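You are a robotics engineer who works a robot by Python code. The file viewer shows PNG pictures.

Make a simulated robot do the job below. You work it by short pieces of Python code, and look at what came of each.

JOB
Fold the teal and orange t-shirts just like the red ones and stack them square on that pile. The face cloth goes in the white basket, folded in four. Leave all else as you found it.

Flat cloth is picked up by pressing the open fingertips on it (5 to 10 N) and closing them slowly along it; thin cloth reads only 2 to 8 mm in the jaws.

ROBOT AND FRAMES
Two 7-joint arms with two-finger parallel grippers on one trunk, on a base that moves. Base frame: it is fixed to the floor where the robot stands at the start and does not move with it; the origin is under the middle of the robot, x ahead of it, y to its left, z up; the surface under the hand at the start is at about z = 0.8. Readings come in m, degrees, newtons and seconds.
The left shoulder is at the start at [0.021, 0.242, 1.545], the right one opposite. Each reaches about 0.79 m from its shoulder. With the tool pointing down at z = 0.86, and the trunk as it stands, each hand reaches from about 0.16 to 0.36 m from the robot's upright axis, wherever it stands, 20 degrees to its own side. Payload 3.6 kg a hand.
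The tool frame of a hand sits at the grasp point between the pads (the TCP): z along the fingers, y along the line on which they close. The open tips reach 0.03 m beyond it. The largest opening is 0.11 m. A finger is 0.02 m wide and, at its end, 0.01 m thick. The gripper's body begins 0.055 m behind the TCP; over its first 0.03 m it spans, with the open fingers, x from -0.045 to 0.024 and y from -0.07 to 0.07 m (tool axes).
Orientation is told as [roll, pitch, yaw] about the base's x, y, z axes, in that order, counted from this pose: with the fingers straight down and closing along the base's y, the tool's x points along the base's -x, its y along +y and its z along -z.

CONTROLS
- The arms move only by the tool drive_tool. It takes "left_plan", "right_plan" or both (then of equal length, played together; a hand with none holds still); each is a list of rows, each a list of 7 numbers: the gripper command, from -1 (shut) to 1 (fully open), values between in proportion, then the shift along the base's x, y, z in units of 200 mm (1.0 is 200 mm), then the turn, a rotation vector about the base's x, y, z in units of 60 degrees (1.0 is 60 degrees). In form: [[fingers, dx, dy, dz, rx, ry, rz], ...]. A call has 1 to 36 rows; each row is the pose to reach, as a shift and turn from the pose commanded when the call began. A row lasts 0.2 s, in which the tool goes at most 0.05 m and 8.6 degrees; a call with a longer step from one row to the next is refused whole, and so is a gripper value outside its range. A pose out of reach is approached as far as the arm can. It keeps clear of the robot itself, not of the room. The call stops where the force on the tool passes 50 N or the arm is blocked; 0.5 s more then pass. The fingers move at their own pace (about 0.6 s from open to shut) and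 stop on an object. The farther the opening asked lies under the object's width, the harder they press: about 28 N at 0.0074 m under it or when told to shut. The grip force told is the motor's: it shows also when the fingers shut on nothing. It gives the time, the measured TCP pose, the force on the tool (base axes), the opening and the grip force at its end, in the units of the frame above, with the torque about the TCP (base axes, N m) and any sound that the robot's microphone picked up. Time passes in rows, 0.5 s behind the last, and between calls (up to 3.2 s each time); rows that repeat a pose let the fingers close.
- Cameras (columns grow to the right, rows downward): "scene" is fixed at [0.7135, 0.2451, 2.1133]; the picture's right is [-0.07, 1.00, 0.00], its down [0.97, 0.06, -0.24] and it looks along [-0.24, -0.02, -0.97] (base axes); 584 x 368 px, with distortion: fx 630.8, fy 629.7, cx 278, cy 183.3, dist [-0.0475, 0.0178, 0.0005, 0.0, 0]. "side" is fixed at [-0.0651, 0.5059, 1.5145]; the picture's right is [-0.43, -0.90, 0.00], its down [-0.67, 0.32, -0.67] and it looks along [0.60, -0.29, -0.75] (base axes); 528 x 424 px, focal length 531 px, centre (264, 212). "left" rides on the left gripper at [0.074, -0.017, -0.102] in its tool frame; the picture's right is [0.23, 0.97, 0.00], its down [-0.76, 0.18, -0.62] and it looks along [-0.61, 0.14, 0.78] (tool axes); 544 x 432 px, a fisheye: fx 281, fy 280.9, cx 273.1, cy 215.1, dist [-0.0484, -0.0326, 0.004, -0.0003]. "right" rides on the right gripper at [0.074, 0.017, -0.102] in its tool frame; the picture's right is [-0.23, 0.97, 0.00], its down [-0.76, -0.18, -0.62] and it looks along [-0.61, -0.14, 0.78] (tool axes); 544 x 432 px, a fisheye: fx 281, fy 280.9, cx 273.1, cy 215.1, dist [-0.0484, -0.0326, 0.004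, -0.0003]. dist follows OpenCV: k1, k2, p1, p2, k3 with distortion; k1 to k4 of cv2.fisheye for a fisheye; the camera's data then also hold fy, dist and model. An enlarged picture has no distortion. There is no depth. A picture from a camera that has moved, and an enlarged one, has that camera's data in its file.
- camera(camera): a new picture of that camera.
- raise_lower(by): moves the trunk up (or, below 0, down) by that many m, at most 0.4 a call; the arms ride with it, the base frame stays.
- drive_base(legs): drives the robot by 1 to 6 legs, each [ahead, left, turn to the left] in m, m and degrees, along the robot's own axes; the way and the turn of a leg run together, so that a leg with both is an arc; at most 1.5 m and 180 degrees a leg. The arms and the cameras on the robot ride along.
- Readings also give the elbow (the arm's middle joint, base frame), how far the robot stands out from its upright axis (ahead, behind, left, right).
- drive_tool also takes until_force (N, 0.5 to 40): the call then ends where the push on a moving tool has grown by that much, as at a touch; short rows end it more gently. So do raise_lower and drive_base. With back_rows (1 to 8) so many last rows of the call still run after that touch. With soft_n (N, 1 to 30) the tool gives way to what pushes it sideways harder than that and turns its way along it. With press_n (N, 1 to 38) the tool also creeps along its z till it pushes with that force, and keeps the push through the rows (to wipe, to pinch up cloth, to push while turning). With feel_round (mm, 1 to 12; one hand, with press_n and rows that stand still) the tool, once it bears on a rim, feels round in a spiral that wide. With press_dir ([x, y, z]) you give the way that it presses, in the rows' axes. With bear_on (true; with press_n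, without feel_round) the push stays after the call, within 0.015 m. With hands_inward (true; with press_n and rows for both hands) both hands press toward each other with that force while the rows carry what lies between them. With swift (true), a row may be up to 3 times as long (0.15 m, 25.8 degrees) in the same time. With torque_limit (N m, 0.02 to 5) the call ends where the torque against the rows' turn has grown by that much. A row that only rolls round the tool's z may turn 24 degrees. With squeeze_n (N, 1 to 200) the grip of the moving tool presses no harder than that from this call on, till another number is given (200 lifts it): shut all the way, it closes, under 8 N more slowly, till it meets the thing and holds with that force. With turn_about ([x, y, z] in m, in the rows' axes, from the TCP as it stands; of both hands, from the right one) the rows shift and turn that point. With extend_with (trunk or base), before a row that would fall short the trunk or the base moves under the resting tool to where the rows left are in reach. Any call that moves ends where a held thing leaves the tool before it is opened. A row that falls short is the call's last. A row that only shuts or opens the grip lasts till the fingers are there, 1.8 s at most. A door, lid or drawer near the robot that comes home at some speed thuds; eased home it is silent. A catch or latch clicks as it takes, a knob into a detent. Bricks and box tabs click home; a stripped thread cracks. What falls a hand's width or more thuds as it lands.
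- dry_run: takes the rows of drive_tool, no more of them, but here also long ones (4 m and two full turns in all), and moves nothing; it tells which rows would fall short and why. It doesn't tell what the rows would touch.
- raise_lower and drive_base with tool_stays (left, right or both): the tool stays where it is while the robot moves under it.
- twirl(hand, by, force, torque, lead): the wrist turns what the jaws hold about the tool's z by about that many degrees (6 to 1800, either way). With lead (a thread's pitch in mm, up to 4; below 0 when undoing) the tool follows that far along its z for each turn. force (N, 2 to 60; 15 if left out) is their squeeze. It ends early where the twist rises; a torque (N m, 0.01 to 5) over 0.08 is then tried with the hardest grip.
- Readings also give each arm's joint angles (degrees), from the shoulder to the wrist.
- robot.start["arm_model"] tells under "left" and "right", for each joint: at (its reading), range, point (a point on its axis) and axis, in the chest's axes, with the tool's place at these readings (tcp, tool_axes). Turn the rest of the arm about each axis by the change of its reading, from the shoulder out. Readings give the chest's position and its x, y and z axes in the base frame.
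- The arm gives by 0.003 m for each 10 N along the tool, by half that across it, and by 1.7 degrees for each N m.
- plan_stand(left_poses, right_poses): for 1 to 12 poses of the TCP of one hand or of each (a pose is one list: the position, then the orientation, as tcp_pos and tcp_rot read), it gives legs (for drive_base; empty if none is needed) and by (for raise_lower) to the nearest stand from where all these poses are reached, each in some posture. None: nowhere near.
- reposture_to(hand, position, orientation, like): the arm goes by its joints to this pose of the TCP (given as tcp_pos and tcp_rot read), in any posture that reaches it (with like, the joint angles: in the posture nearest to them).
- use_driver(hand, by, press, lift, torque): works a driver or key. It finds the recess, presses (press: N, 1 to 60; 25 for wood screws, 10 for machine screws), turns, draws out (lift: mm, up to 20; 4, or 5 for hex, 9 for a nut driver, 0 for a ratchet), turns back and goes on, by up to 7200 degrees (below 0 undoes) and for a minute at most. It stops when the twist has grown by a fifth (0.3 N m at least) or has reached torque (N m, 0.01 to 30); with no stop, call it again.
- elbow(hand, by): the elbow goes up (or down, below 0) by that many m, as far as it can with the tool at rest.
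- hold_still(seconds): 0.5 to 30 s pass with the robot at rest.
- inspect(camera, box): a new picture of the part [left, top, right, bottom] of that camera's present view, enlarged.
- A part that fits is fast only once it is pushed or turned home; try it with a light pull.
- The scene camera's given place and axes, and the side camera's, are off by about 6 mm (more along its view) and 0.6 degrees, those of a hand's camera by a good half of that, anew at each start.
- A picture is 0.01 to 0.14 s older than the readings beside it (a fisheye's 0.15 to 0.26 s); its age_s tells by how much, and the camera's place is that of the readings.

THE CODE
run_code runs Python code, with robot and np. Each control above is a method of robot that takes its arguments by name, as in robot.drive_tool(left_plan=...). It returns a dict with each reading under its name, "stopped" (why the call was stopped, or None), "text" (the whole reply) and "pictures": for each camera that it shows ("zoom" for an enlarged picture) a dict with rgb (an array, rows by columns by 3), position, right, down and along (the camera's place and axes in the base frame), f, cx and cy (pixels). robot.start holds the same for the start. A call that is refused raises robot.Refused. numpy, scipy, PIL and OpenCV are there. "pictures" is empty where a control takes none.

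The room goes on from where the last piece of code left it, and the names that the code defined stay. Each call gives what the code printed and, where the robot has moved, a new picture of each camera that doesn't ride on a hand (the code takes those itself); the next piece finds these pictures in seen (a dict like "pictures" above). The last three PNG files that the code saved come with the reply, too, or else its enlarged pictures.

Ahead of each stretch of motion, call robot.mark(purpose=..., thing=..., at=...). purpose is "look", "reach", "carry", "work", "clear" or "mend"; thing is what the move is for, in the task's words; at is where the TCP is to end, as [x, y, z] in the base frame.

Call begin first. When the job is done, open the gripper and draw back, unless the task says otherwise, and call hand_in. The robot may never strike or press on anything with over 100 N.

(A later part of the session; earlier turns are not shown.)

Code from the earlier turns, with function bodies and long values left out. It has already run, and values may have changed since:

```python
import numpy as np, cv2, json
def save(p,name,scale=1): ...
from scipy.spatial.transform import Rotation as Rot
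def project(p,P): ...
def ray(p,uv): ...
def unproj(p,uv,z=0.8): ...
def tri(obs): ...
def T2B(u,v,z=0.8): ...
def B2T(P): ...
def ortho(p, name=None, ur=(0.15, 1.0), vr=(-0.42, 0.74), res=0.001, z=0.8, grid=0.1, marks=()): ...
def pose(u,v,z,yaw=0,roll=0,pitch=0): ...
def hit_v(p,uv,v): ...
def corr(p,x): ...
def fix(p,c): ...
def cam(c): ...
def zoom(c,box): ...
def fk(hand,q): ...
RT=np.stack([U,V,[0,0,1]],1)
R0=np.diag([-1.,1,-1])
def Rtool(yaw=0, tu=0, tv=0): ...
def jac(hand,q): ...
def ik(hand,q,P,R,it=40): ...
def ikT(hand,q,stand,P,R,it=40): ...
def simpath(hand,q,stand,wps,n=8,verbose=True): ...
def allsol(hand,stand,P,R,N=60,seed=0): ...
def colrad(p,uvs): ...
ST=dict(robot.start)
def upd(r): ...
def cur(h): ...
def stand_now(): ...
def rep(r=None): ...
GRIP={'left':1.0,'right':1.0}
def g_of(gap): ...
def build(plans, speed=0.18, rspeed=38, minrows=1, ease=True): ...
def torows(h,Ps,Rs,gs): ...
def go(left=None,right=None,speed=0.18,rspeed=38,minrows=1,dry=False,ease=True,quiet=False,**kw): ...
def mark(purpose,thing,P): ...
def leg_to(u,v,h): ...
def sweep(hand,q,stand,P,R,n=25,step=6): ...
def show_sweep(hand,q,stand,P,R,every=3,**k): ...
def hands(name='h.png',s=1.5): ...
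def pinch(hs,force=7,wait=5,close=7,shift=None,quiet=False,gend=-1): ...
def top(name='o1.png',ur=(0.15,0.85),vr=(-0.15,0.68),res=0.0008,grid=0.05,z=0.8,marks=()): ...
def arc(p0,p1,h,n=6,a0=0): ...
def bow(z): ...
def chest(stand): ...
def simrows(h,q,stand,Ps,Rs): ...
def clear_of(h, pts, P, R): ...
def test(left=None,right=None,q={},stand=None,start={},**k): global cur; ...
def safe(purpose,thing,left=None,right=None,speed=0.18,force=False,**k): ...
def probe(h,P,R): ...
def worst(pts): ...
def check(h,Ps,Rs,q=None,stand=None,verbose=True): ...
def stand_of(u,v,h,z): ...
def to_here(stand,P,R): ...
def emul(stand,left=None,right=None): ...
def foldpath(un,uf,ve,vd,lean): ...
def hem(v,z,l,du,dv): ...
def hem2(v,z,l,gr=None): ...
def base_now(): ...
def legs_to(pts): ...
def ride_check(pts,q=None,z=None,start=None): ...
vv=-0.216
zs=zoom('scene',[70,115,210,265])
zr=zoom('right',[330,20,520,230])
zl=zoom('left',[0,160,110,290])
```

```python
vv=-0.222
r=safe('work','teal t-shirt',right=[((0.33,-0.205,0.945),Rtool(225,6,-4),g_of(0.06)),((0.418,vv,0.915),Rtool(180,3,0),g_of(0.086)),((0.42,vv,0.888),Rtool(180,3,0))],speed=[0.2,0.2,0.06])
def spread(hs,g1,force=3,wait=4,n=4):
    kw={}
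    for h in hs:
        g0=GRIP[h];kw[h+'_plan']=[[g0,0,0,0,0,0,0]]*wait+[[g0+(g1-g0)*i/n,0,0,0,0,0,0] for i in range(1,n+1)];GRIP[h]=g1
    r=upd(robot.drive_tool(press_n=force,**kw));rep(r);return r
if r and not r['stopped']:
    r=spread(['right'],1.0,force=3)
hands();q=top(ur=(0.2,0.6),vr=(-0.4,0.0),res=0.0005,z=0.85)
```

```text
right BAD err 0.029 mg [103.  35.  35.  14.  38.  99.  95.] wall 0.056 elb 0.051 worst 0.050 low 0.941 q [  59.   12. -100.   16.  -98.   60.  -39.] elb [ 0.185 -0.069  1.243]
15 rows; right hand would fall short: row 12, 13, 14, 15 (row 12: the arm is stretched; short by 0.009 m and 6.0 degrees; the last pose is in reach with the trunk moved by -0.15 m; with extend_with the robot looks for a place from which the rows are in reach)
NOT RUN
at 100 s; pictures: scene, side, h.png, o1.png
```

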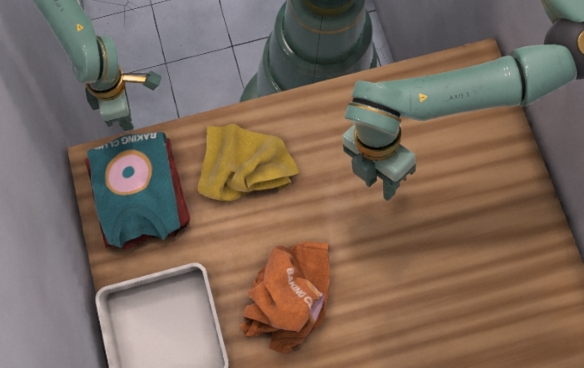

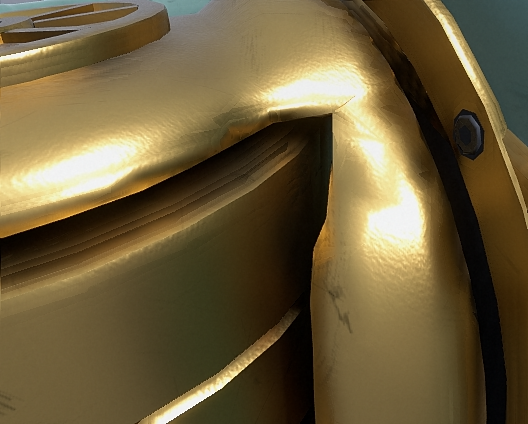

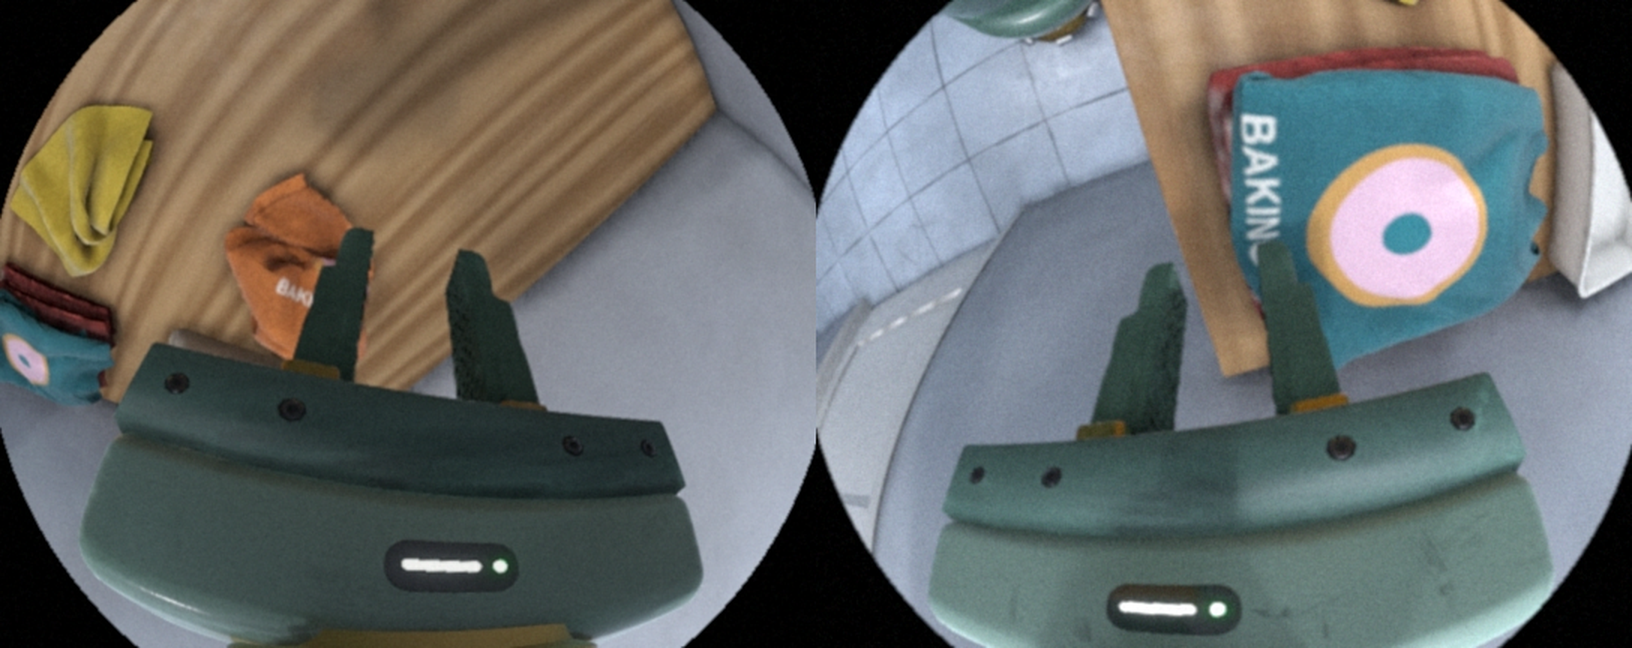

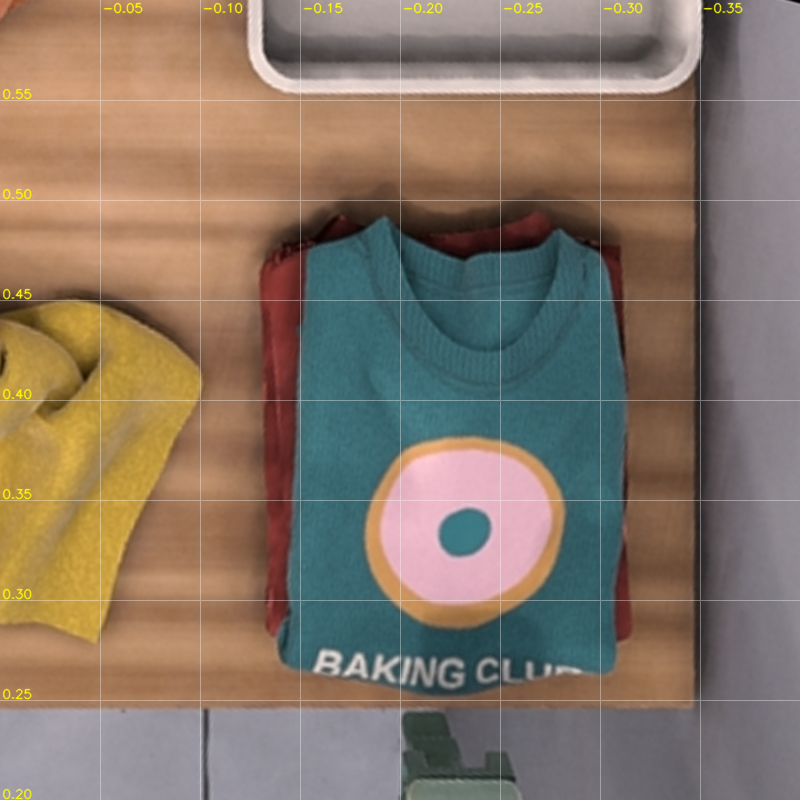

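```python
def enh(p,name,s=2,gam=0.8):
    im=p['rgb'].astype(np.float32)/255;im=im**gam
    lab=cv2.cvtColor((im*255).astype(np.uint8),cv2.COLOR_RGB2LAB);lab[...,0]=cv2.createCLAHE(2.5,(3,3)).apply(lab[...,0])
    save(cv2.cvtColor(lab,cv2.COLOR_LAB2RGB),name,s)
z1=zoom('scene',[232,285,330,357]);enh(z1,'z1.png',2.2)
z2=zoom('scene',[236,236,334,300]);enh(z2,'z2.png',2.2)
```

```text
at 100 s; pictures: z1.png, z2.png
```

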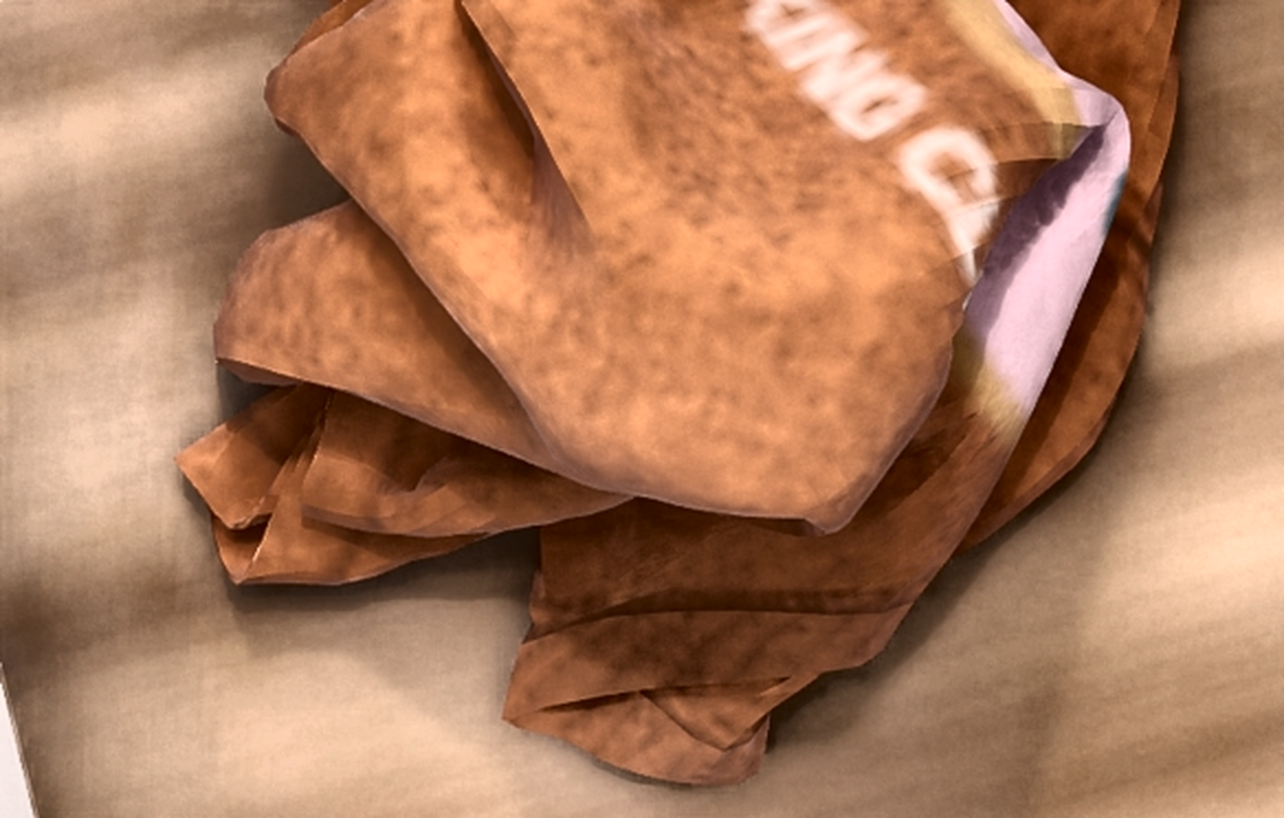

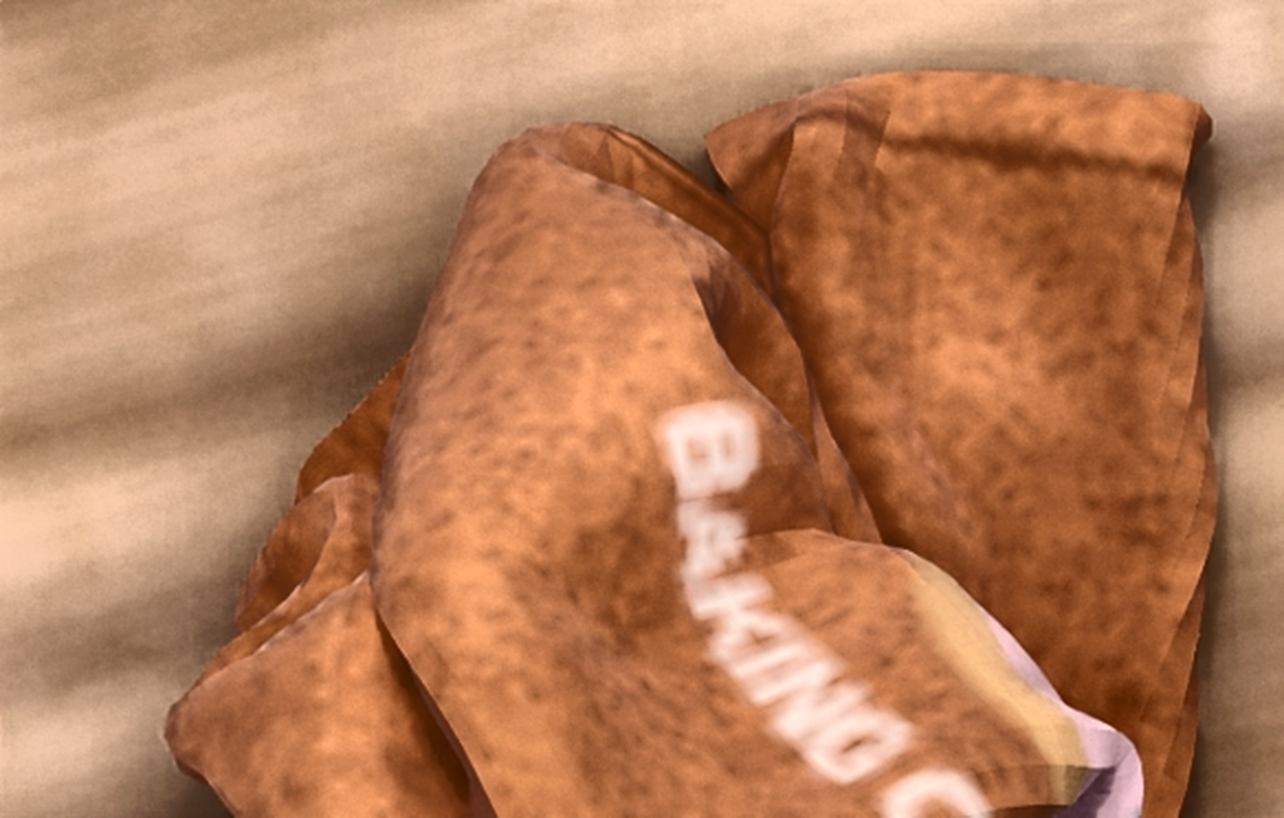

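```python
vv=-0.222
r=safe('work','teal t-shirt',right=[((0.33,-0.205,0.945),Rtool(225,16,-3),g_of(0.06)),((0.41,vv,0.915),Rtool(180,24,0),g_of(0.086)),((0.413,vv,0.886),Rtool(180,24,0))],speed=[0.2,0.2,0.06])
if r and not r['stopped']:
    r=spread(['right'],1.0,force=3)
hands();q=top(ur=(0.2,0.6),vr=(-0.4,0.0),res=0.0005,z=0.85)
```

```text
right OK err 0.000 mg [104.  47.  35.  32.  35. 116.  95.] wall 0.056 elb 0.051 worst 0.050 low 0.918 q [  51.   24.  -80.   34. -105.   38.  -32.] elb [ 0.117 -0.137  1.229]
15 rows; every row is in reach
15 rows
stopped: None t 103.7
left T [0.535  0.2139 1.0952] z-ax [ 0.33  0.06 -0.94] yaw -59 gap 0.0298 F [ 0.3 -0.1  0.3] elb [0.471 0.488 1.318] q [  70.   31.  -89.   98.   86. -108.   71.]
right T [ 0.4133 -0.2223  0.886 ] z-ax [ 0.41 -0.   -0.91] yaw 180 gap 0.0854 F [0.4 0.8 1.2] elb [ 0.116 -0.136  1.228] q [  50.   24.  -79.   34. -106.   38.  -32.]
stand [  0.048   0.28  -26.7     1.419]
stopped: None t 111.1
left T [0.535  0.214  1.0953] z-ax [ 0.33  0.06 -0.94] yaw -59 gap 0.0298 F [ 0.6 -0.  -0.1] elb [0.471 0.488 1.318] q [  70.   31.  -89.   98.   86. -108.   71.]
right T [ 0.4142 -0.2227  0.8835] z-ax [ 0.41 -0.   -0.91] yaw 180 gap 0.1096 F [0.3 0.2 1.5] elb [ 0.12  -0.132  1.227] q [  50.   23.  -78.   32. -105.   38.  -34.]
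stand [  0.048   0.28  -26.7     1.419]
at 111 s; pictures: scene, side, h.png, o1.png
```

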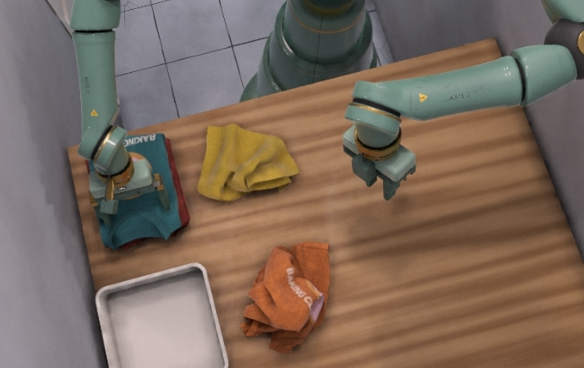

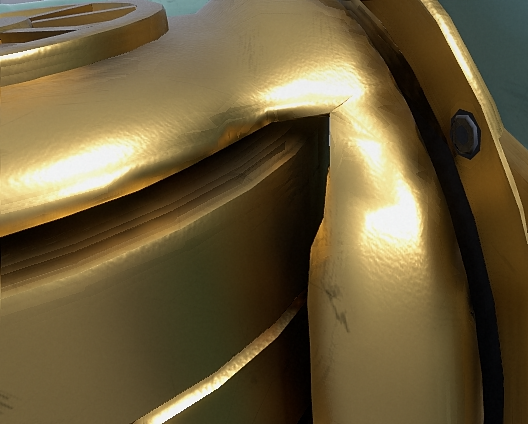

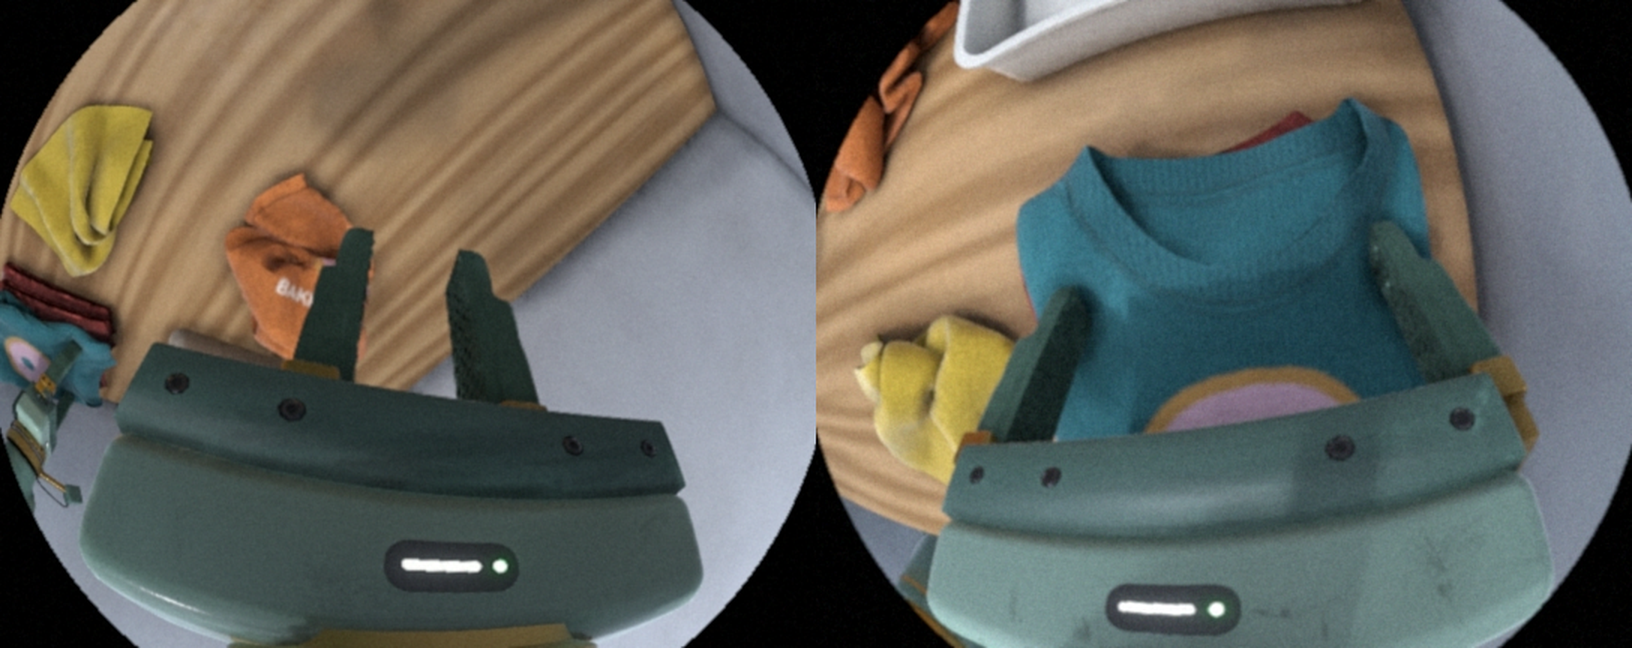

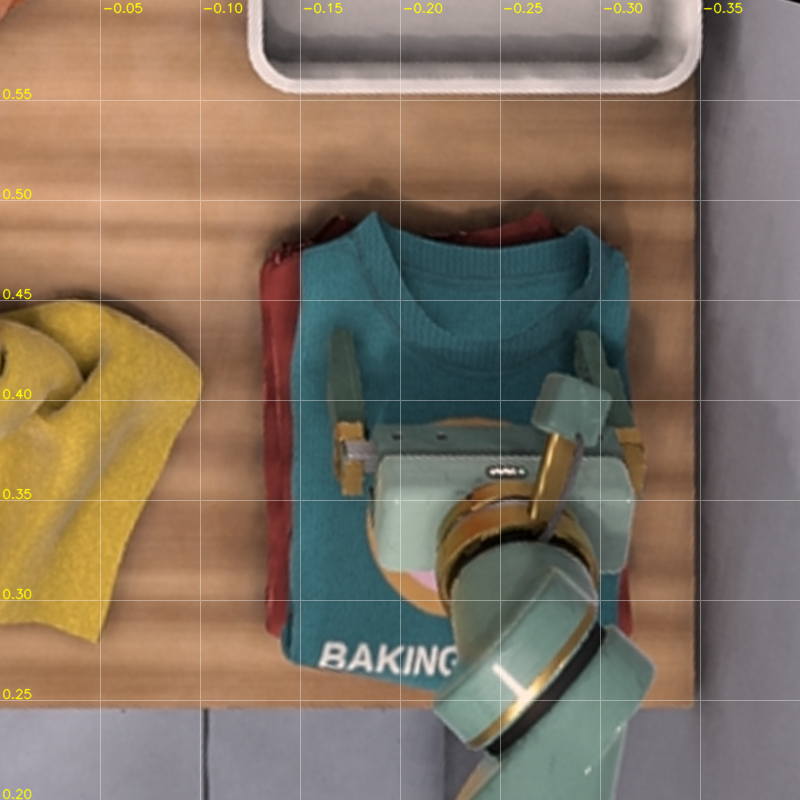

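```python
qn={h:np.array(ST[h+'_joint angles']) for h in('left','right')}
Lp=[((0.50,0.27,1.08),Rtool(-45,18,-3)),((0.44,0.33,1.04),Rtool(-27,20,-10))]
Rp=[((0.405,-0.215,0.93),Rtool(180,22,0)),((0.47,-0.03,1.0),Rtool(155,25,-10),g_of(0.05))]
ok,q1=test(Lp,Rp)
show_sweep('left',q1['left'],stand_now(),*Lp[-1],n=18,every=3)
sw=sweep('left',q1['left'],stand_now(),*Lp[-1],n=25);q1['left']=min(sw,key=lambda a:abs(a[1][2]-1.135)+(a[1][1]<0.3))[0];print(q1['left'].round())
B=(0.05,0.15,0);ride_check([B],q1);s=stand_of(*B,1.32)
for h in q1:
    c,Rc=chest(s);p,r_,pp=fk(h,q1[h]);print(h,Rc@p+c,Rc@pp[3]+c)
test(right=[((0.585,0.105,0.86),Rtool(180,28)),((0.585,0.105,0.83),),((0.56,0.12,1.05),Rtool(180,35)),((0.42,0.30,1.36),Rtool(200,45,25)),((0.50,0.16,1.15),Rtool(190,35,10)),((0.60,0.0,0.95),Rtool(180,30,0))],q={'right':q1['right']},stand=s)
```

```text
left BAD err 0.000 mg [101.  57.  58.  15.  79.  57.  65.] wall -0.065 elb -0.070 worst -0.081 low 1.082 q [ 49.  57. -89. 129.  54. -89. 107.] elb [0.415 0.64  1.288]
right BAD err 0.000 mg [109.  43.  56.  37.   2.  93. 121.] wall 0.073 elb 0.100 worst 0.093 low 0.926 q [  61.   20.  -91.   78. -162.   71.   51.] elb [ 0.153 -0.135  1.265]
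[  96.   40. -145.  129.   46.  -67.  134.] [0.483 0.543 1.415] c2 2.65 c4 1.75 e 0.000
[  88.   47. -134.  129.   49.  -73.  127.] [0.473 0.576 1.385] c2 2.41 c4 1.43 e 0.000
[  78.   52. -122.  129.   51.  -78.  120.] [0.459 0.601 1.356] c2 2.19 c4 1.17 e 0.000
[  68.   55. -110.  129.   53.  -82.  115.] [0.444 0.62  1.329] c2 2.01 c4 0.97 e 0.000
[ 57.  56. -97. 129.  54. -86. 110.] [0.427 0.633 1.304] c2 1.86 c4 0.84 e 0.000
[ 46.  57. -84. 129.  54. -90. 106.] [0.409 0.642 1.28 ] c2 1.75 c4 0.74 e 0.000
[ 35.  55. -72. 129.  55. -94. 101.] [0.388 0.649 1.256] c2 1.68 c4 0.69 e 0.000
[ 24.  52. -59. 129.  55. -99.  96.] [0.363 0.651 1.23 ] c2 1.64 c4 0.66 e 0.000
[  14.   48.  -47.  129.   54. -103.   90.] [0.334 0.648 1.202] c2 1.64 c4 0.65 e 0.000
[   5.   41.  -36.  129.   53. -108.   83.] [0.297 0.638 1.173] c2 1.67 c4 0.67 e 0.000
[  -1.   31.  -26.  129.   51. -112.   75.] [0.256 0.616 1.145] c2 1.74 c4 0.71 e 0.000
[  -3.   28.  -23.  129.   50. -114.   72.]
ride wall clearance {'left': -0.031, 'right': 0.121}
left [0.3839 0.3705 0.9274] [0.087  0.5286 1.0373]
right [0.5706 0.0624 0.8792] [ 0.3467 -0.1734  1.1539]
right BAD err 0.000 mg [ 49.  20.  39.  28.   2.  61. 101.] wall 0.072 elb 0.067 worst 0.061 low 0.858 q [  78.   30. -106.   89. -155.   67.   61.] elb [ 0.365 -0.223  1.235]
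at 111 s; pictures: none, as the robot has not moved
```

```python
Rp=[((0.405,-0.215,0.93),Rtool(180,22,0)),((0.43,-0.13,1.02),Rtool(175,16,0),g_of(0.05))]
ok,q1=test(right=Rp);q1['left']=qn['left']
B=(0.05,0.14,0);ride_check([B],q1);s=stand_of(*B,1.419)
def where(h,q,s):
    c,Rc=chest(s);p,r_,pp=fk(h,q);return Rc@p+c,Rc@r_,pp@Rc.T+c
for h in q1: P,R,pp=where(h,q1[h],s);print(h,P,R[:,2],pp[3],worst(pp))
def jpath(h,q0,q1,s,n=12):
    for a in np.linspace(0,1,n):
        q=q0+(q1-q0)*a;P,R,pp=where(h,q,s);print(P.round(3),R[:,2].round(2),'elb',pp[3].round(2),np.round(clear_of(h,pp,P,R),3))
for yaw in(180,0):
    tgt=((0.575,0.105,0.99),Rtool(yaw,28));print('yaw',yaw)
    for q0 in([60,10,-80,70,70,-70,100],[60,10,-80,70,70,-70,-100]):
        q,e,pts=ikT('right',q0,s,*tgt,200);print(q.round(),e,pts[3])
```

```text
right OK err 0.000 mg [103.  52.  56.  43.  33.  98. 150.] wall 0.074 elb 0.093 worst 0.089 low 0.939 q [  67.   34.  -91.   76. -131.   66.    9.] elb [ 0.114 -0.191  1.304]
ride wall clearance {'right': 0.043, 'left': 0.059}
right [ 0.5826 -0.0549  1.0204] [ 0.2463  0.1238 -0.9612] [ 0.3275 -0.2517  1.3046] (np.float64(-0.25174211556875736), np.float64(0.07272593483027201))
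left [0.5212 0.2993 1.0955] [ 0.267   0.2062 -0.9414] [0.3417 0.5157 1.3178] (np.float64(0.11671104248530187), np.float64(0.5156810416491184))
yaw 180
[ 21. -21.  13.  66.  12. -57. 170.] 0.12628987043370613 [0.205  0.0038 1.1529]
[ 57.  10. -88.  69.  53. -76. -86.] 4.1510262077940615e-05 [ 0.3368 -0.1271  1.2452]
yaw 0
[ 59.  10. -91.  69.  55. -74.  95.] 5.9590943672687e-06 [ 0.3418 -0.1273  1.253 ]
[ 30.  -5. -35.  69.  21. -86.  62.] 8.226050861867258e-05 [ 0.2449 -0.0555  1.1582]
at 111 s; pictures: none, as the robot has not moved
```

```python
tgt=((0.575,0.105,0.99),Rtool(180,28));qf,e,pts=ikT('right',[57,10,-88,69,53,-76,-86],s,*tgt,200)
jpath('right',q1['right'],qf,s)
s2=stand_of(*B,1.32)
test(right=[((0.585,0.105,0.86),Rtool(180,28)),((0.585,0.105,0.83),),((0.56,0.12,1.05),Rtool(180,35)),((0.42,0.30,1.36),Rtool(200,45,25)),((0.50,0.16,1.15),Rtool(190,35,10)),((0.60,0.0,0.95),Rtool(180,30,0))],q={'right':qf},stand=s2)
sw=sweep('left',q1['left'],s2,*where('left',q1['left'],s2)[:2],n=30)
for zt in(1.10,1.07):
    q0=min(sw,key=lambda a:abs(a[1][2]-zt)+(a[1][1]<0.2));print(q0[0].round(),q0[1])
    test(left=[((0.33,0.46,0.97),Rtool(0,20,0))],q={'left':q0[0]},stand=s2)
```

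```text
[ 0.583 -0.055  1.02 ] [ 0.25  0.12 -0.96] elb [ 0.33 -0.25  1.3 ] [0.043 1.059]
[0.577 0.012 1.028] [ 0.23  0.39 -0.89] elb [ 0.33 -0.24  1.3 ] [0.054 1.043]
[0.578 0.069 1.048] [ 0.24  0.6  -0.76] elb [ 0.33 -0.23  1.29] [0.065 1.039]
[0.587 0.113 1.074] [ 0.31  0.75 -0.59] elb [ 0.34 -0.22  1.29] [0.076 1.045]
[0.604 0.141 1.1  ] [ 0.41  0.8  -0.43] elb [ 0.34 -0.21  1.28] [0.087 1.055]
[0.625 0.153 1.118] [ 0.55  0.78 -0.31] elb [ 0.34 -0.2   1.28] [0.098 1.064]
[0.646 0.152 1.122] [ 0.68  0.68 -0.27] elb [ 0.34 -0.19  1.27] [0.109 1.065]
[0.66  0.142 1.111] [ 0.78  0.54 -0.3 ] elb [ 0.34 -0.17  1.26] [0.121 1.057]
[0.662 0.129 1.087] [ 0.82  0.38 -0.41] elb [ 0.34 -0.16  1.26] [0.133 1.044]
[0.649 0.116 1.054] [ 0.79  0.23 -0.57] elb [ 0.34 -0.15  1.25] [0.144 1.029]
[0.619 0.108 1.019] [ 0.66  0.1  -0.74] elb [ 0.34 -0.14  1.25] [0.156 1.019]
[0.575 0.105 0.99 ] [ 0.47 -0.   -0.88] elb [ 0.34 -0.13  1.25] [0.168 1.017]
right OK err 0.000 mg [70. 12. 57. 30. 64. 32. 78.] wall 0.070 elb 0.065 worst 0.059 low 0.858 q [ 56.  28. -74.  88.  55. -84. -94.] elb [ 0.326 -0.225  1.15 ]
[  44.   22.  -53.   98.   78. -135.   66.] [0.2981 0.4788 1.1029]
left BAD err 0.000 mg [55. 49. 95.  3. 86. 29. 87.] wall -0.106 elb -0.111 worst -0.118 low 1.006 q [-11.  76. -25. 141.  54. -80.  85.] elb [0.096 0.681 1.228]
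[  35.   14.  -38.   99.   69. -144.   59.] [0.2701 0.438  1.0667]
left BAD err 0.000 mg [ 42.  39. 111.   3.  92.  19. 102.] wall -0.017 elb -0.022 worst -0.118 low 0.976 q [ -24.   42.    3.  141.   62. -105.   63.] elb [0.012 0.592 1.101]
at 111 s; pictures: none, as the robot has not moved
```

```python
def torot(R): return [float(x) for x in Rot.from_matrix(RT@R@R0.T).as_euler('xyz',degrees=True)]
r=safe('clear','teal t-shirt',right=Rp,speed=0.18)
if r and not r['stopped']:
    mark('reach','orange t-shirt',(0.585,0.105,0.86))
    r=upd(robot.drive_base(legs=legs_to([B])));rep(r)
    if not r['stopped']:
        r=upd(robot.reposture_to(hand='right',position=[float(x) for x in T2B(0.575,0.105,0.985)],orientation=torot(Rtool(180,28)),like=[float(x) for x in qf]));rep(r)
        if not r['stopped']:
            r=upd(robot.raise_lower(by=-0.10));rep(r)
pl,pr=hands()
ortho(pr,'o2.png',ur=(0.5,0.78),vr=(-0.08,0.2),res=0.0004,grid=0.02,z=0.81);
```

```text
right OK err 0.000 mg [103.  52.  56.  43.  33.  98. 150.] wall 0.074 elb 0.093 worst 0.089 low 0.939 q [  67.   34.  -91.   76. -131.   66.    9.] elb [ 0.114 -0.191  1.304]
5 rows; every row is in reach
5 rows
stopped: None t 112.5
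left T [0.5353 0.214  1.0951] z-ax [ 0.33  0.06 -0.94] yaw -59 gap 0.0298 F [ 0.5 -0.1  0.1] elb [0.471 0.488 1.318] q [  70.   31.  -89.   98.   86. -108.   71.]
right T [ 0.4299 -0.1296  1.0192] z-ax [ 0.28 -0.   -0.96] yaw 175 gap 0.0499 F [ 0.   0.1 -0.2] elb [ 0.113 -0.191  1.303] q [  66.   34.  -91.   77. -132.   66.    9.]
stand [  0.049   0.28  -26.7     1.419]
stopped: None t 114.2
left T [0.5241 0.3013 1.0953] z-ax [ 0.27  0.21 -0.94] yaw -32 gap 0.0298 F [0.5 0.1 0.4] elb [0.342 0.517 1.318] q [  70.   31.  -89.   99.   86. -108.   71.]
right T [ 0.5869 -0.0522  1.0187] z-ax [ 0.24  0.13 -0.96] yaw -158 gap 0.0499 F [ 0.2 -0.1 -0.3] elb [ 0.332 -0.251  1.303] q [  66.   34.  -91.   77. -131.   66.    9.]
stand [0.061 0.139 0.3   1.418]
stopped: None t 118.8
left T [0.5238 0.3017 1.0955] z-ax [ 0.27  0.21 -0.94] yaw -32 gap 0.0298 F [0.7 0.4 0.2] elb [0.342 0.517 1.317] q [  70.   31.  -89.   99.   86. -108.   71.]
right T [0.5752 0.1055 0.9851] z-ax [ 0.47  0.   -0.88] yaw 180 gap 0.0499 F [ 0.1 -0.  -0.1] elb [ 0.338 -0.128  1.241] q [ 56.  10. -88.  70.  52. -76. -85.]
stand [0.061 0.139 0.3   1.418]
stopped: None t 120.6
left T [0.5238 0.3017 0.996 ] z-ax [ 0.27  0.21 -0.94] yaw -32 gap 0.0298 F [0.1 0.1 0.3] elb [0.352 0.522 1.216] q [  72.   32.  -89.  102.   87. -110.   74.]
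right T [0.5751 0.1054 0.8858] z-ax [ 0.47 -0.   -0.88] yaw 180 gap 0.0499 F [ 0.   0.1 -0.1] elb [ 0.333 -0.131  1.117] q [ 52.  11. -78.  73.  48. -82. -88.]
stand [0.073 0.139 0.3   1.319]
at 121 s; pictures: scene, side, h.png, o2.png
```

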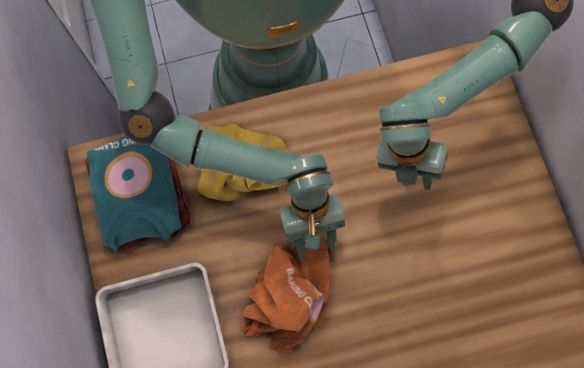

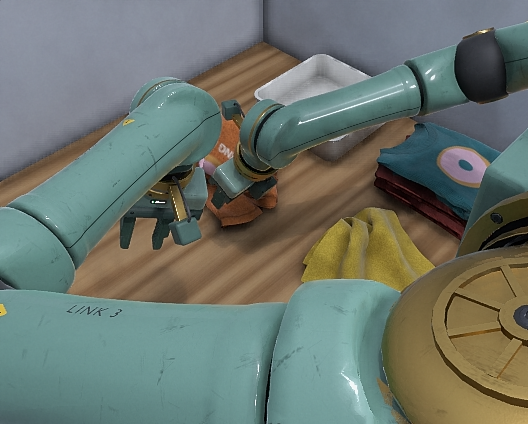

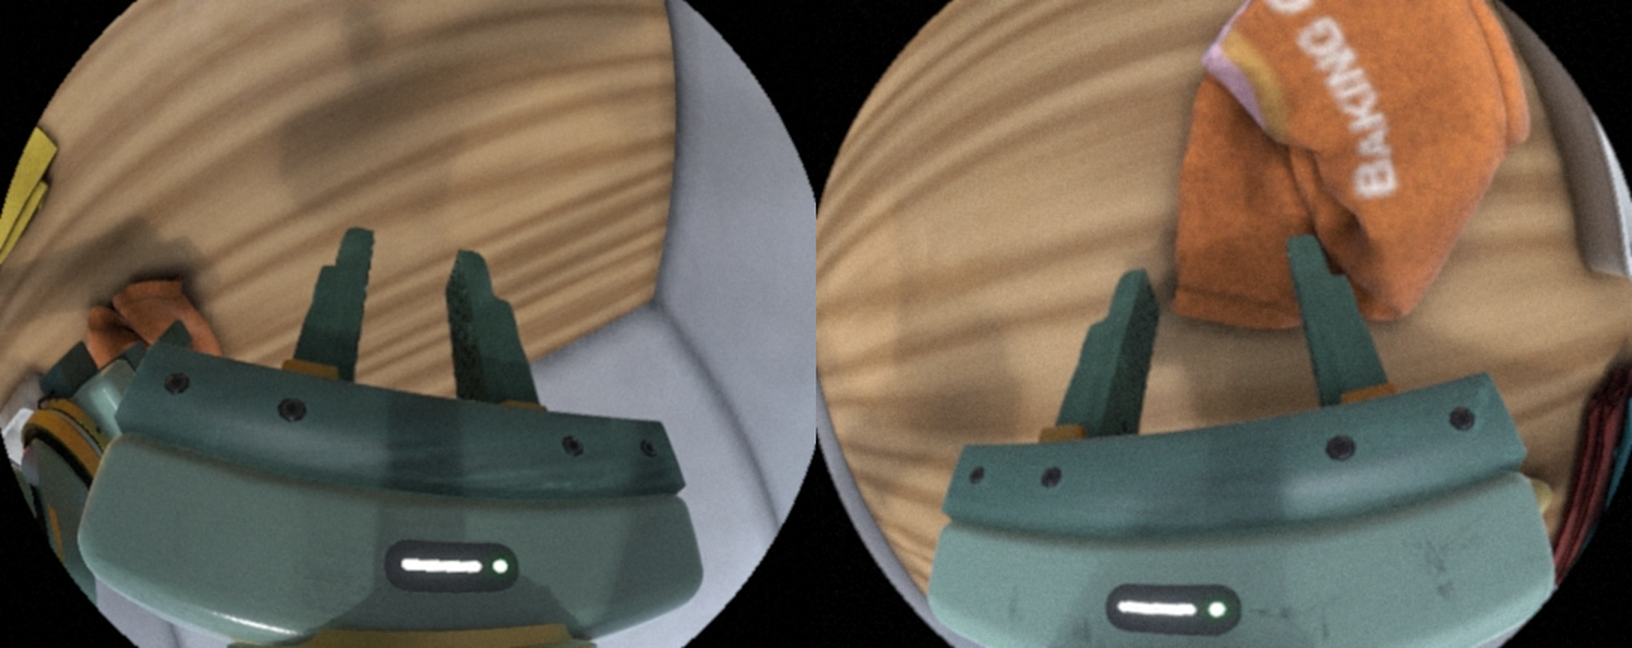

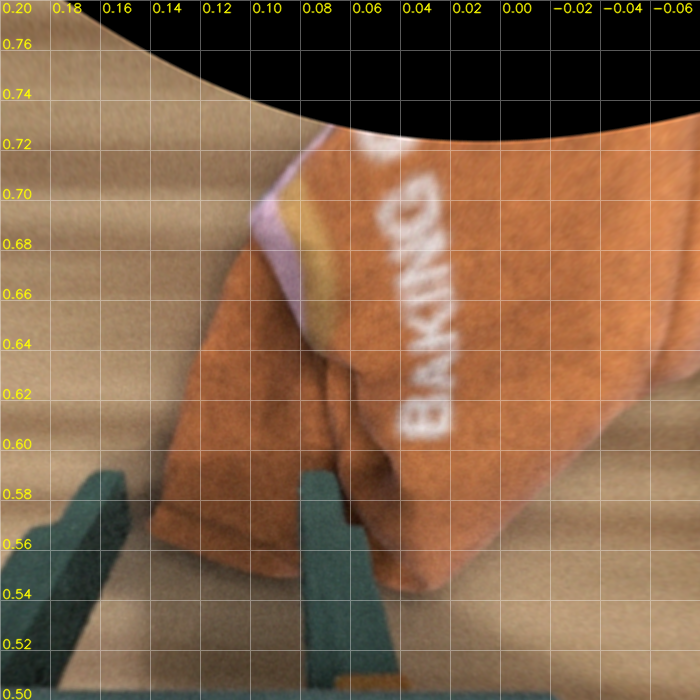

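```python
mark('reach','orange t-shirt',(0.571,0.107,0.84))
r=upd(robot.elbow(hand='left',by=-0.14));rep(r)
L=[((0.58,0.47,0.98),Rtool(-10,28,10),g_of(0.045))];Rr=[((0.571,0.107,0.843),Rtool(180,28))]
r=safe('reach','orange t-shirt',L,Rr,speed=0.18)
if r and not r['stopped']:
    mark('reach','orange t-shirt',(0.573,0.107,0.835))
    r=pinch(['right'],force=8,wait=3,close=7)
pl,pr=hands()
```

```text
stopped: None t 122.0
left T [0.5233 0.3017 0.9955] z-ax [ 0.26  0.21 -0.94] yaw -32 gap 0.0298 F [ 0.3  0.6 -0.1] elb [0.28  0.456 1.078] q [  38.   17.  -42.  102.   75. -145.   66.]
right T [0.5754 0.1053 0.8851] z-ax [ 0.47 -0.   -0.88] yaw 180 gap 0.0499 F [-0.1 -0.1 -0.3] elb [ 0.333 -0.131  1.117] q [ 52.  11. -79.  73.  48. -82. -87.]
stand [0.073 0.139 0.3   1.318]
left BAD err 0.000 mg [ 97.  43. 106.  41.  93.  25. 110.] wall 0.017 elb 0.012 worst -0.046 low 1.000 q [  31.   37.  -30.   98.   54. -100.   48.] elb [0.231 0.558 1.1  ]
right OK err 0.000 mg [116.  31.  66.  63. 117.  83.  82.] wall 0.165 elb 0.160 worst 0.157 low 0.870 q [ 50.   8. -81.  65.  43. -74. -90.] elb [ 0.325 -0.117  1.106]
5 rows; every row is in reach
NOT RUN
at 122 s; pictures: scene, side, h.png
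```

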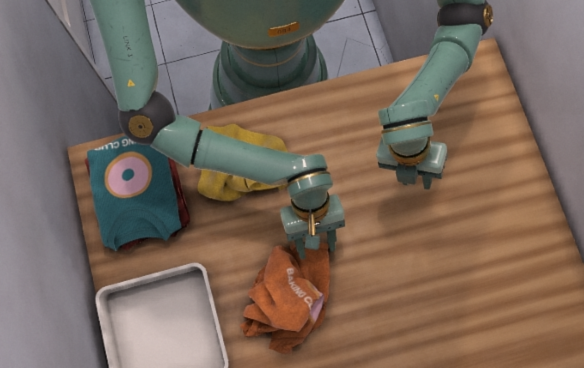

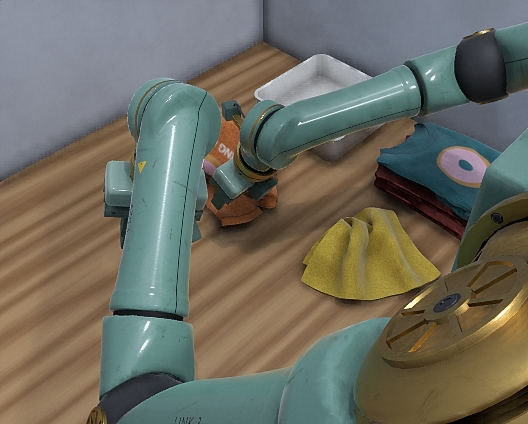

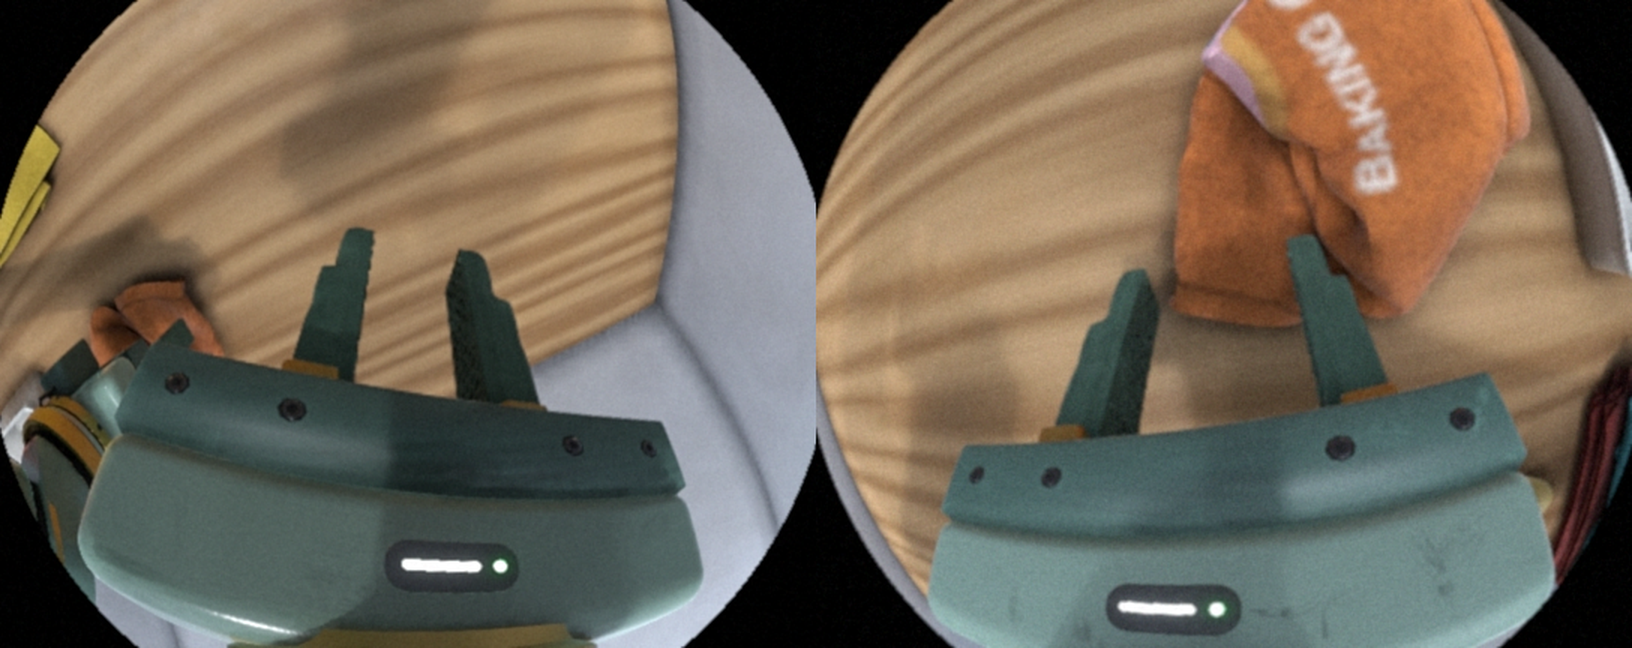

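```python
for P,Rl in[((0.67,0.48,0.93),Rtool(0,30,18)),((0.66,0.48,0.93),Rtool(25,28,18)),((0.64,0.46,0.92),Rtool(10,25,15)),((0.68,0.45,0.93),Rtool(0,30,12))]:
    test(left=[(P,Rl)])
```

```text
left OK err 0.000 mg [104.  42. 105.  44.  95.  26. 110.] wall 0.070 elb 0.065 worst 0.019 low 0.943 q [ 45.  26. -41.  64.  37. -79.  48.] elb [0.299 0.501 1.116]
left OK err 0.000 mg [103.  41. 106.  43.  93.  24. 101.] wall 0.077 elb 0.072 worst 0.015 low 0.952 q [ 42.  24. -34.  67.  35. -84.  71.] elb [0.292 0.494 1.104]
left OK err 0.000 mg [104.  42. 106.  44.  94.  25. 109.] wall 0.075 elb 0.070 worst 0.018 low 0.945 q [ 41.  25. -36.  71.  41. -88.  60.] elb [0.285 0.498 1.1  ]
left OK err 0.000 mg [104.  42. 105.  44.  94.  26. 111.] wall 0.081 elb 0.076 worst 0.026 low 0.951 q [ 46.  23. -39.  62.  40. -77.  46.] elb [0.307 0.487 1.116]
at 122 s; pictures: none, as the robot has not moved
```

```python
L=[((0.66,0.47,0.93),Rtool(5,29,16),g_of(0.045))];Rr=[((0.571,0.107,0.843),Rtool(180,28))]
def safe(purpose,thing,left=None,right=None,speed=0.18,force=False,lead=None,**k):
    ok,_=test(left,right,speed=speed,rspeed=k.get('rspeed',38))
    r=go(left,right,speed=speed,dry=True) 
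    if (ok or force) and 'every row is in reach' in r['text']:
        h=lead or ('left' if left is not None else 'right')
        w=[a[0] for a in (left if h=='left' else right) if a[0] is not None]
        mark(purpose,thing,w[-1] if w else cur(h)[0])
        return go(left,right,speed=speed,**k)
    print('NOT RUN');return None
r=safe('reach','orange t-shirt',L,Rr,speed=0.2,lead='right')
if r and not r['stopped']:
    r=pinch(['right'],force=8,wait=3,close=7)
pl,pr=hands()
```

```text
left OK err 0.000 mg [104.  42. 106.  44.  95.  27. 110.] wall 0.072 elb 0.067 worst 0.017 low 0.949 q [ 43.  26. -38.  68.  38. -82.  53.] elb [0.292 0.501 1.109]
right OK err 0.000 mg [116.  31.  66.  63. 117.  83.  82.] wall 0.165 elb 0.160 worst 0.157 low 0.870 q [ 50.   8. -81.  65.  43. -74. -90.] elb [ 0.325 -0.117  1.106]
6 rows; every row is in reach
6 rows
stopped: None t 123.8
left T [0.6603 0.4699 0.9307] z-ax [ 0.48  0.27 -0.84] yaw 9 gap 0.0439 F [0.4 0.3 0.3] elb [0.292 0.501 1.108] q [ 42.  26. -38.  68.  38. -83.  54.]
right T [0.5711 0.1067 0.8435] z-ax [ 0.47  0.01 -0.88] yaw -180 gap 0.0499 F [-0.2  0.1  0.2] elb [ 0.325 -0.119  1.106] q [ 50.   9. -81.  66.  43. -73. -90.]
stand [0.074 0.139 0.3   1.318]
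stopped: None t 132.2
left T [0.6596 0.4701 0.9303] z-ax [ 0.48  0.27 -0.84] yaw 9 gap 0.0439 F [0.6 0.3 0.1] elb [0.292 0.501 1.108] q [ 42.  26. -38.  68.  38. -82.  54.]
right T [0.5778 0.107  0.8336] z-ax [ 0.48  0.   -0.88] yaw -180 gap 0.007 F [0.6 0.1 7.3] elb [ 0.325 -0.109  1.106] q [ 50.   7. -81.  61.  42. -70. -92.]
stand [0.073 0.139 0.3   1.318]
{'right': 2.9}
at 132 s; pictures: scene, side, h.png
```

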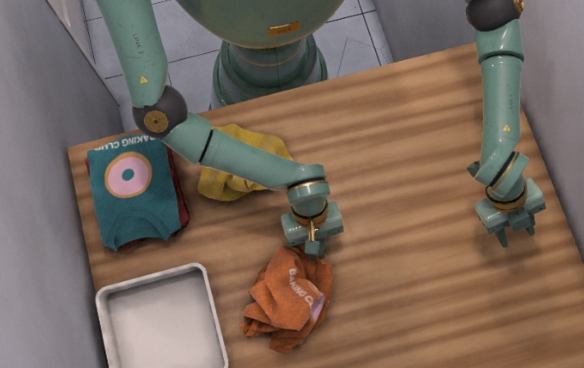

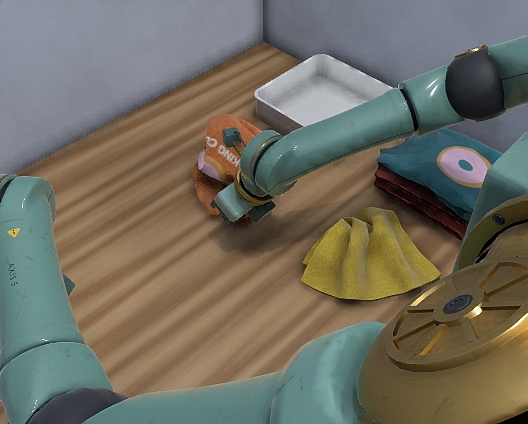

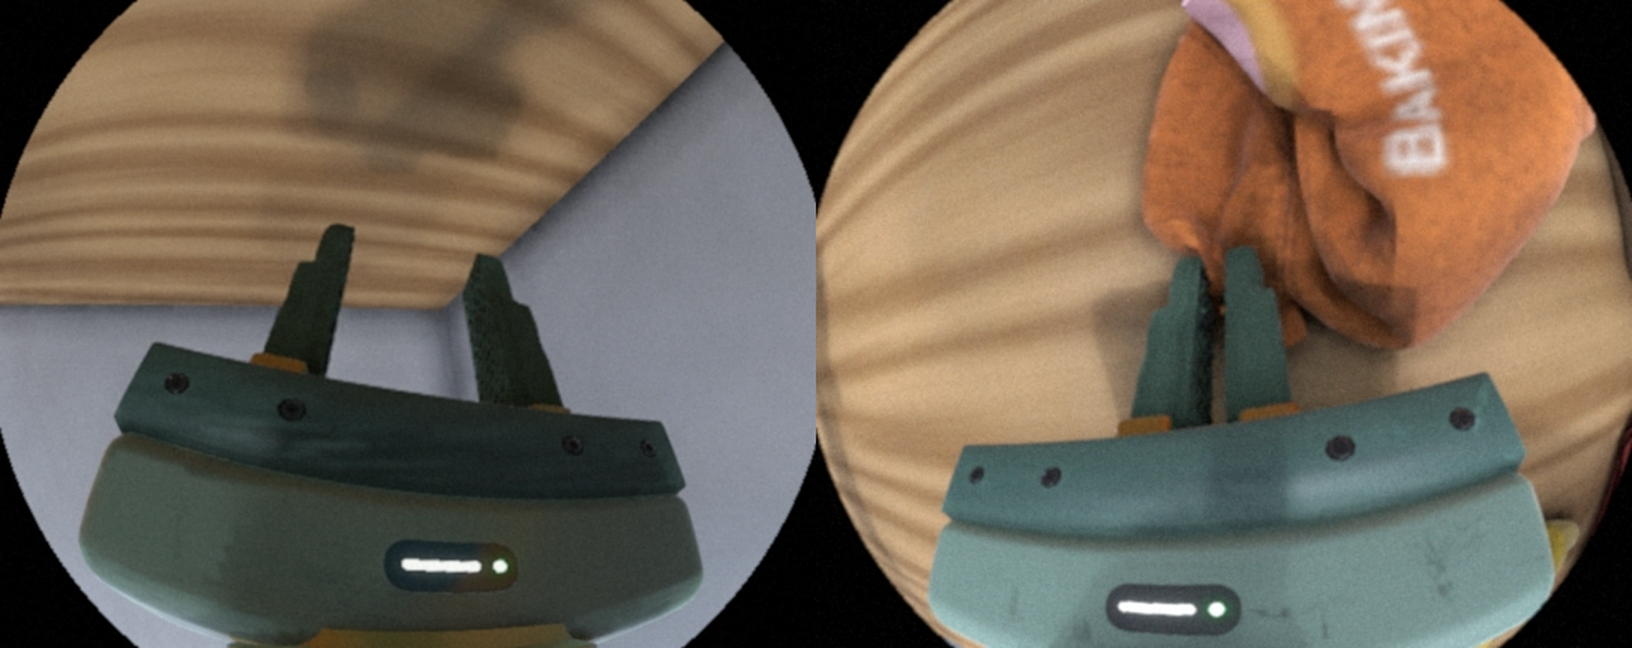

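```python
W=[((0.585,0.10,0.98),Rtool(180,30)),((0.57,0.11,1.22),Rtool(185,38,8)),((0.47,0.22,1.39),Rtool(200,42,25))]
r=safe('work','orange t-shirt',right=W,speed=0.2)
pl,pr=hands()
```

```text
right OK err 0.000 mg [71. 26. 67. 36. 61. 35. 81.] wall 0.126 elb 0.121 worst 0.091 low 0.881 q [  99.    3.  -56.  106.  103. -129.  -63.] elb [ 0.404 -0.091  1.36 ]
16 rows; every row is in reach
16 rows
stopped: None t 136.1
left T [0.6604 0.47   0.9299] z-ax [ 0.48  0.27 -0.84] yaw 9 gap 0.0439 F [0.2 0.3 0.2] elb [0.292 0.501 1.107] q [ 42.  26. -38.  68.  38. -83.  54.]
right T [0.4706 0.2196 1.386 ] z-ax [ 0.64  0.39 -0.66] yaw -156 gap 0.0045 F [-0.2  0.1 -0.9] elb [ 0.404 -0.096  1.364] q [  99.    4.  -57.  107.  103. -126.  -64.]
stand [0.074 0.139 0.2   1.318]
at 136 s; pictures: scene, side, h.png
```

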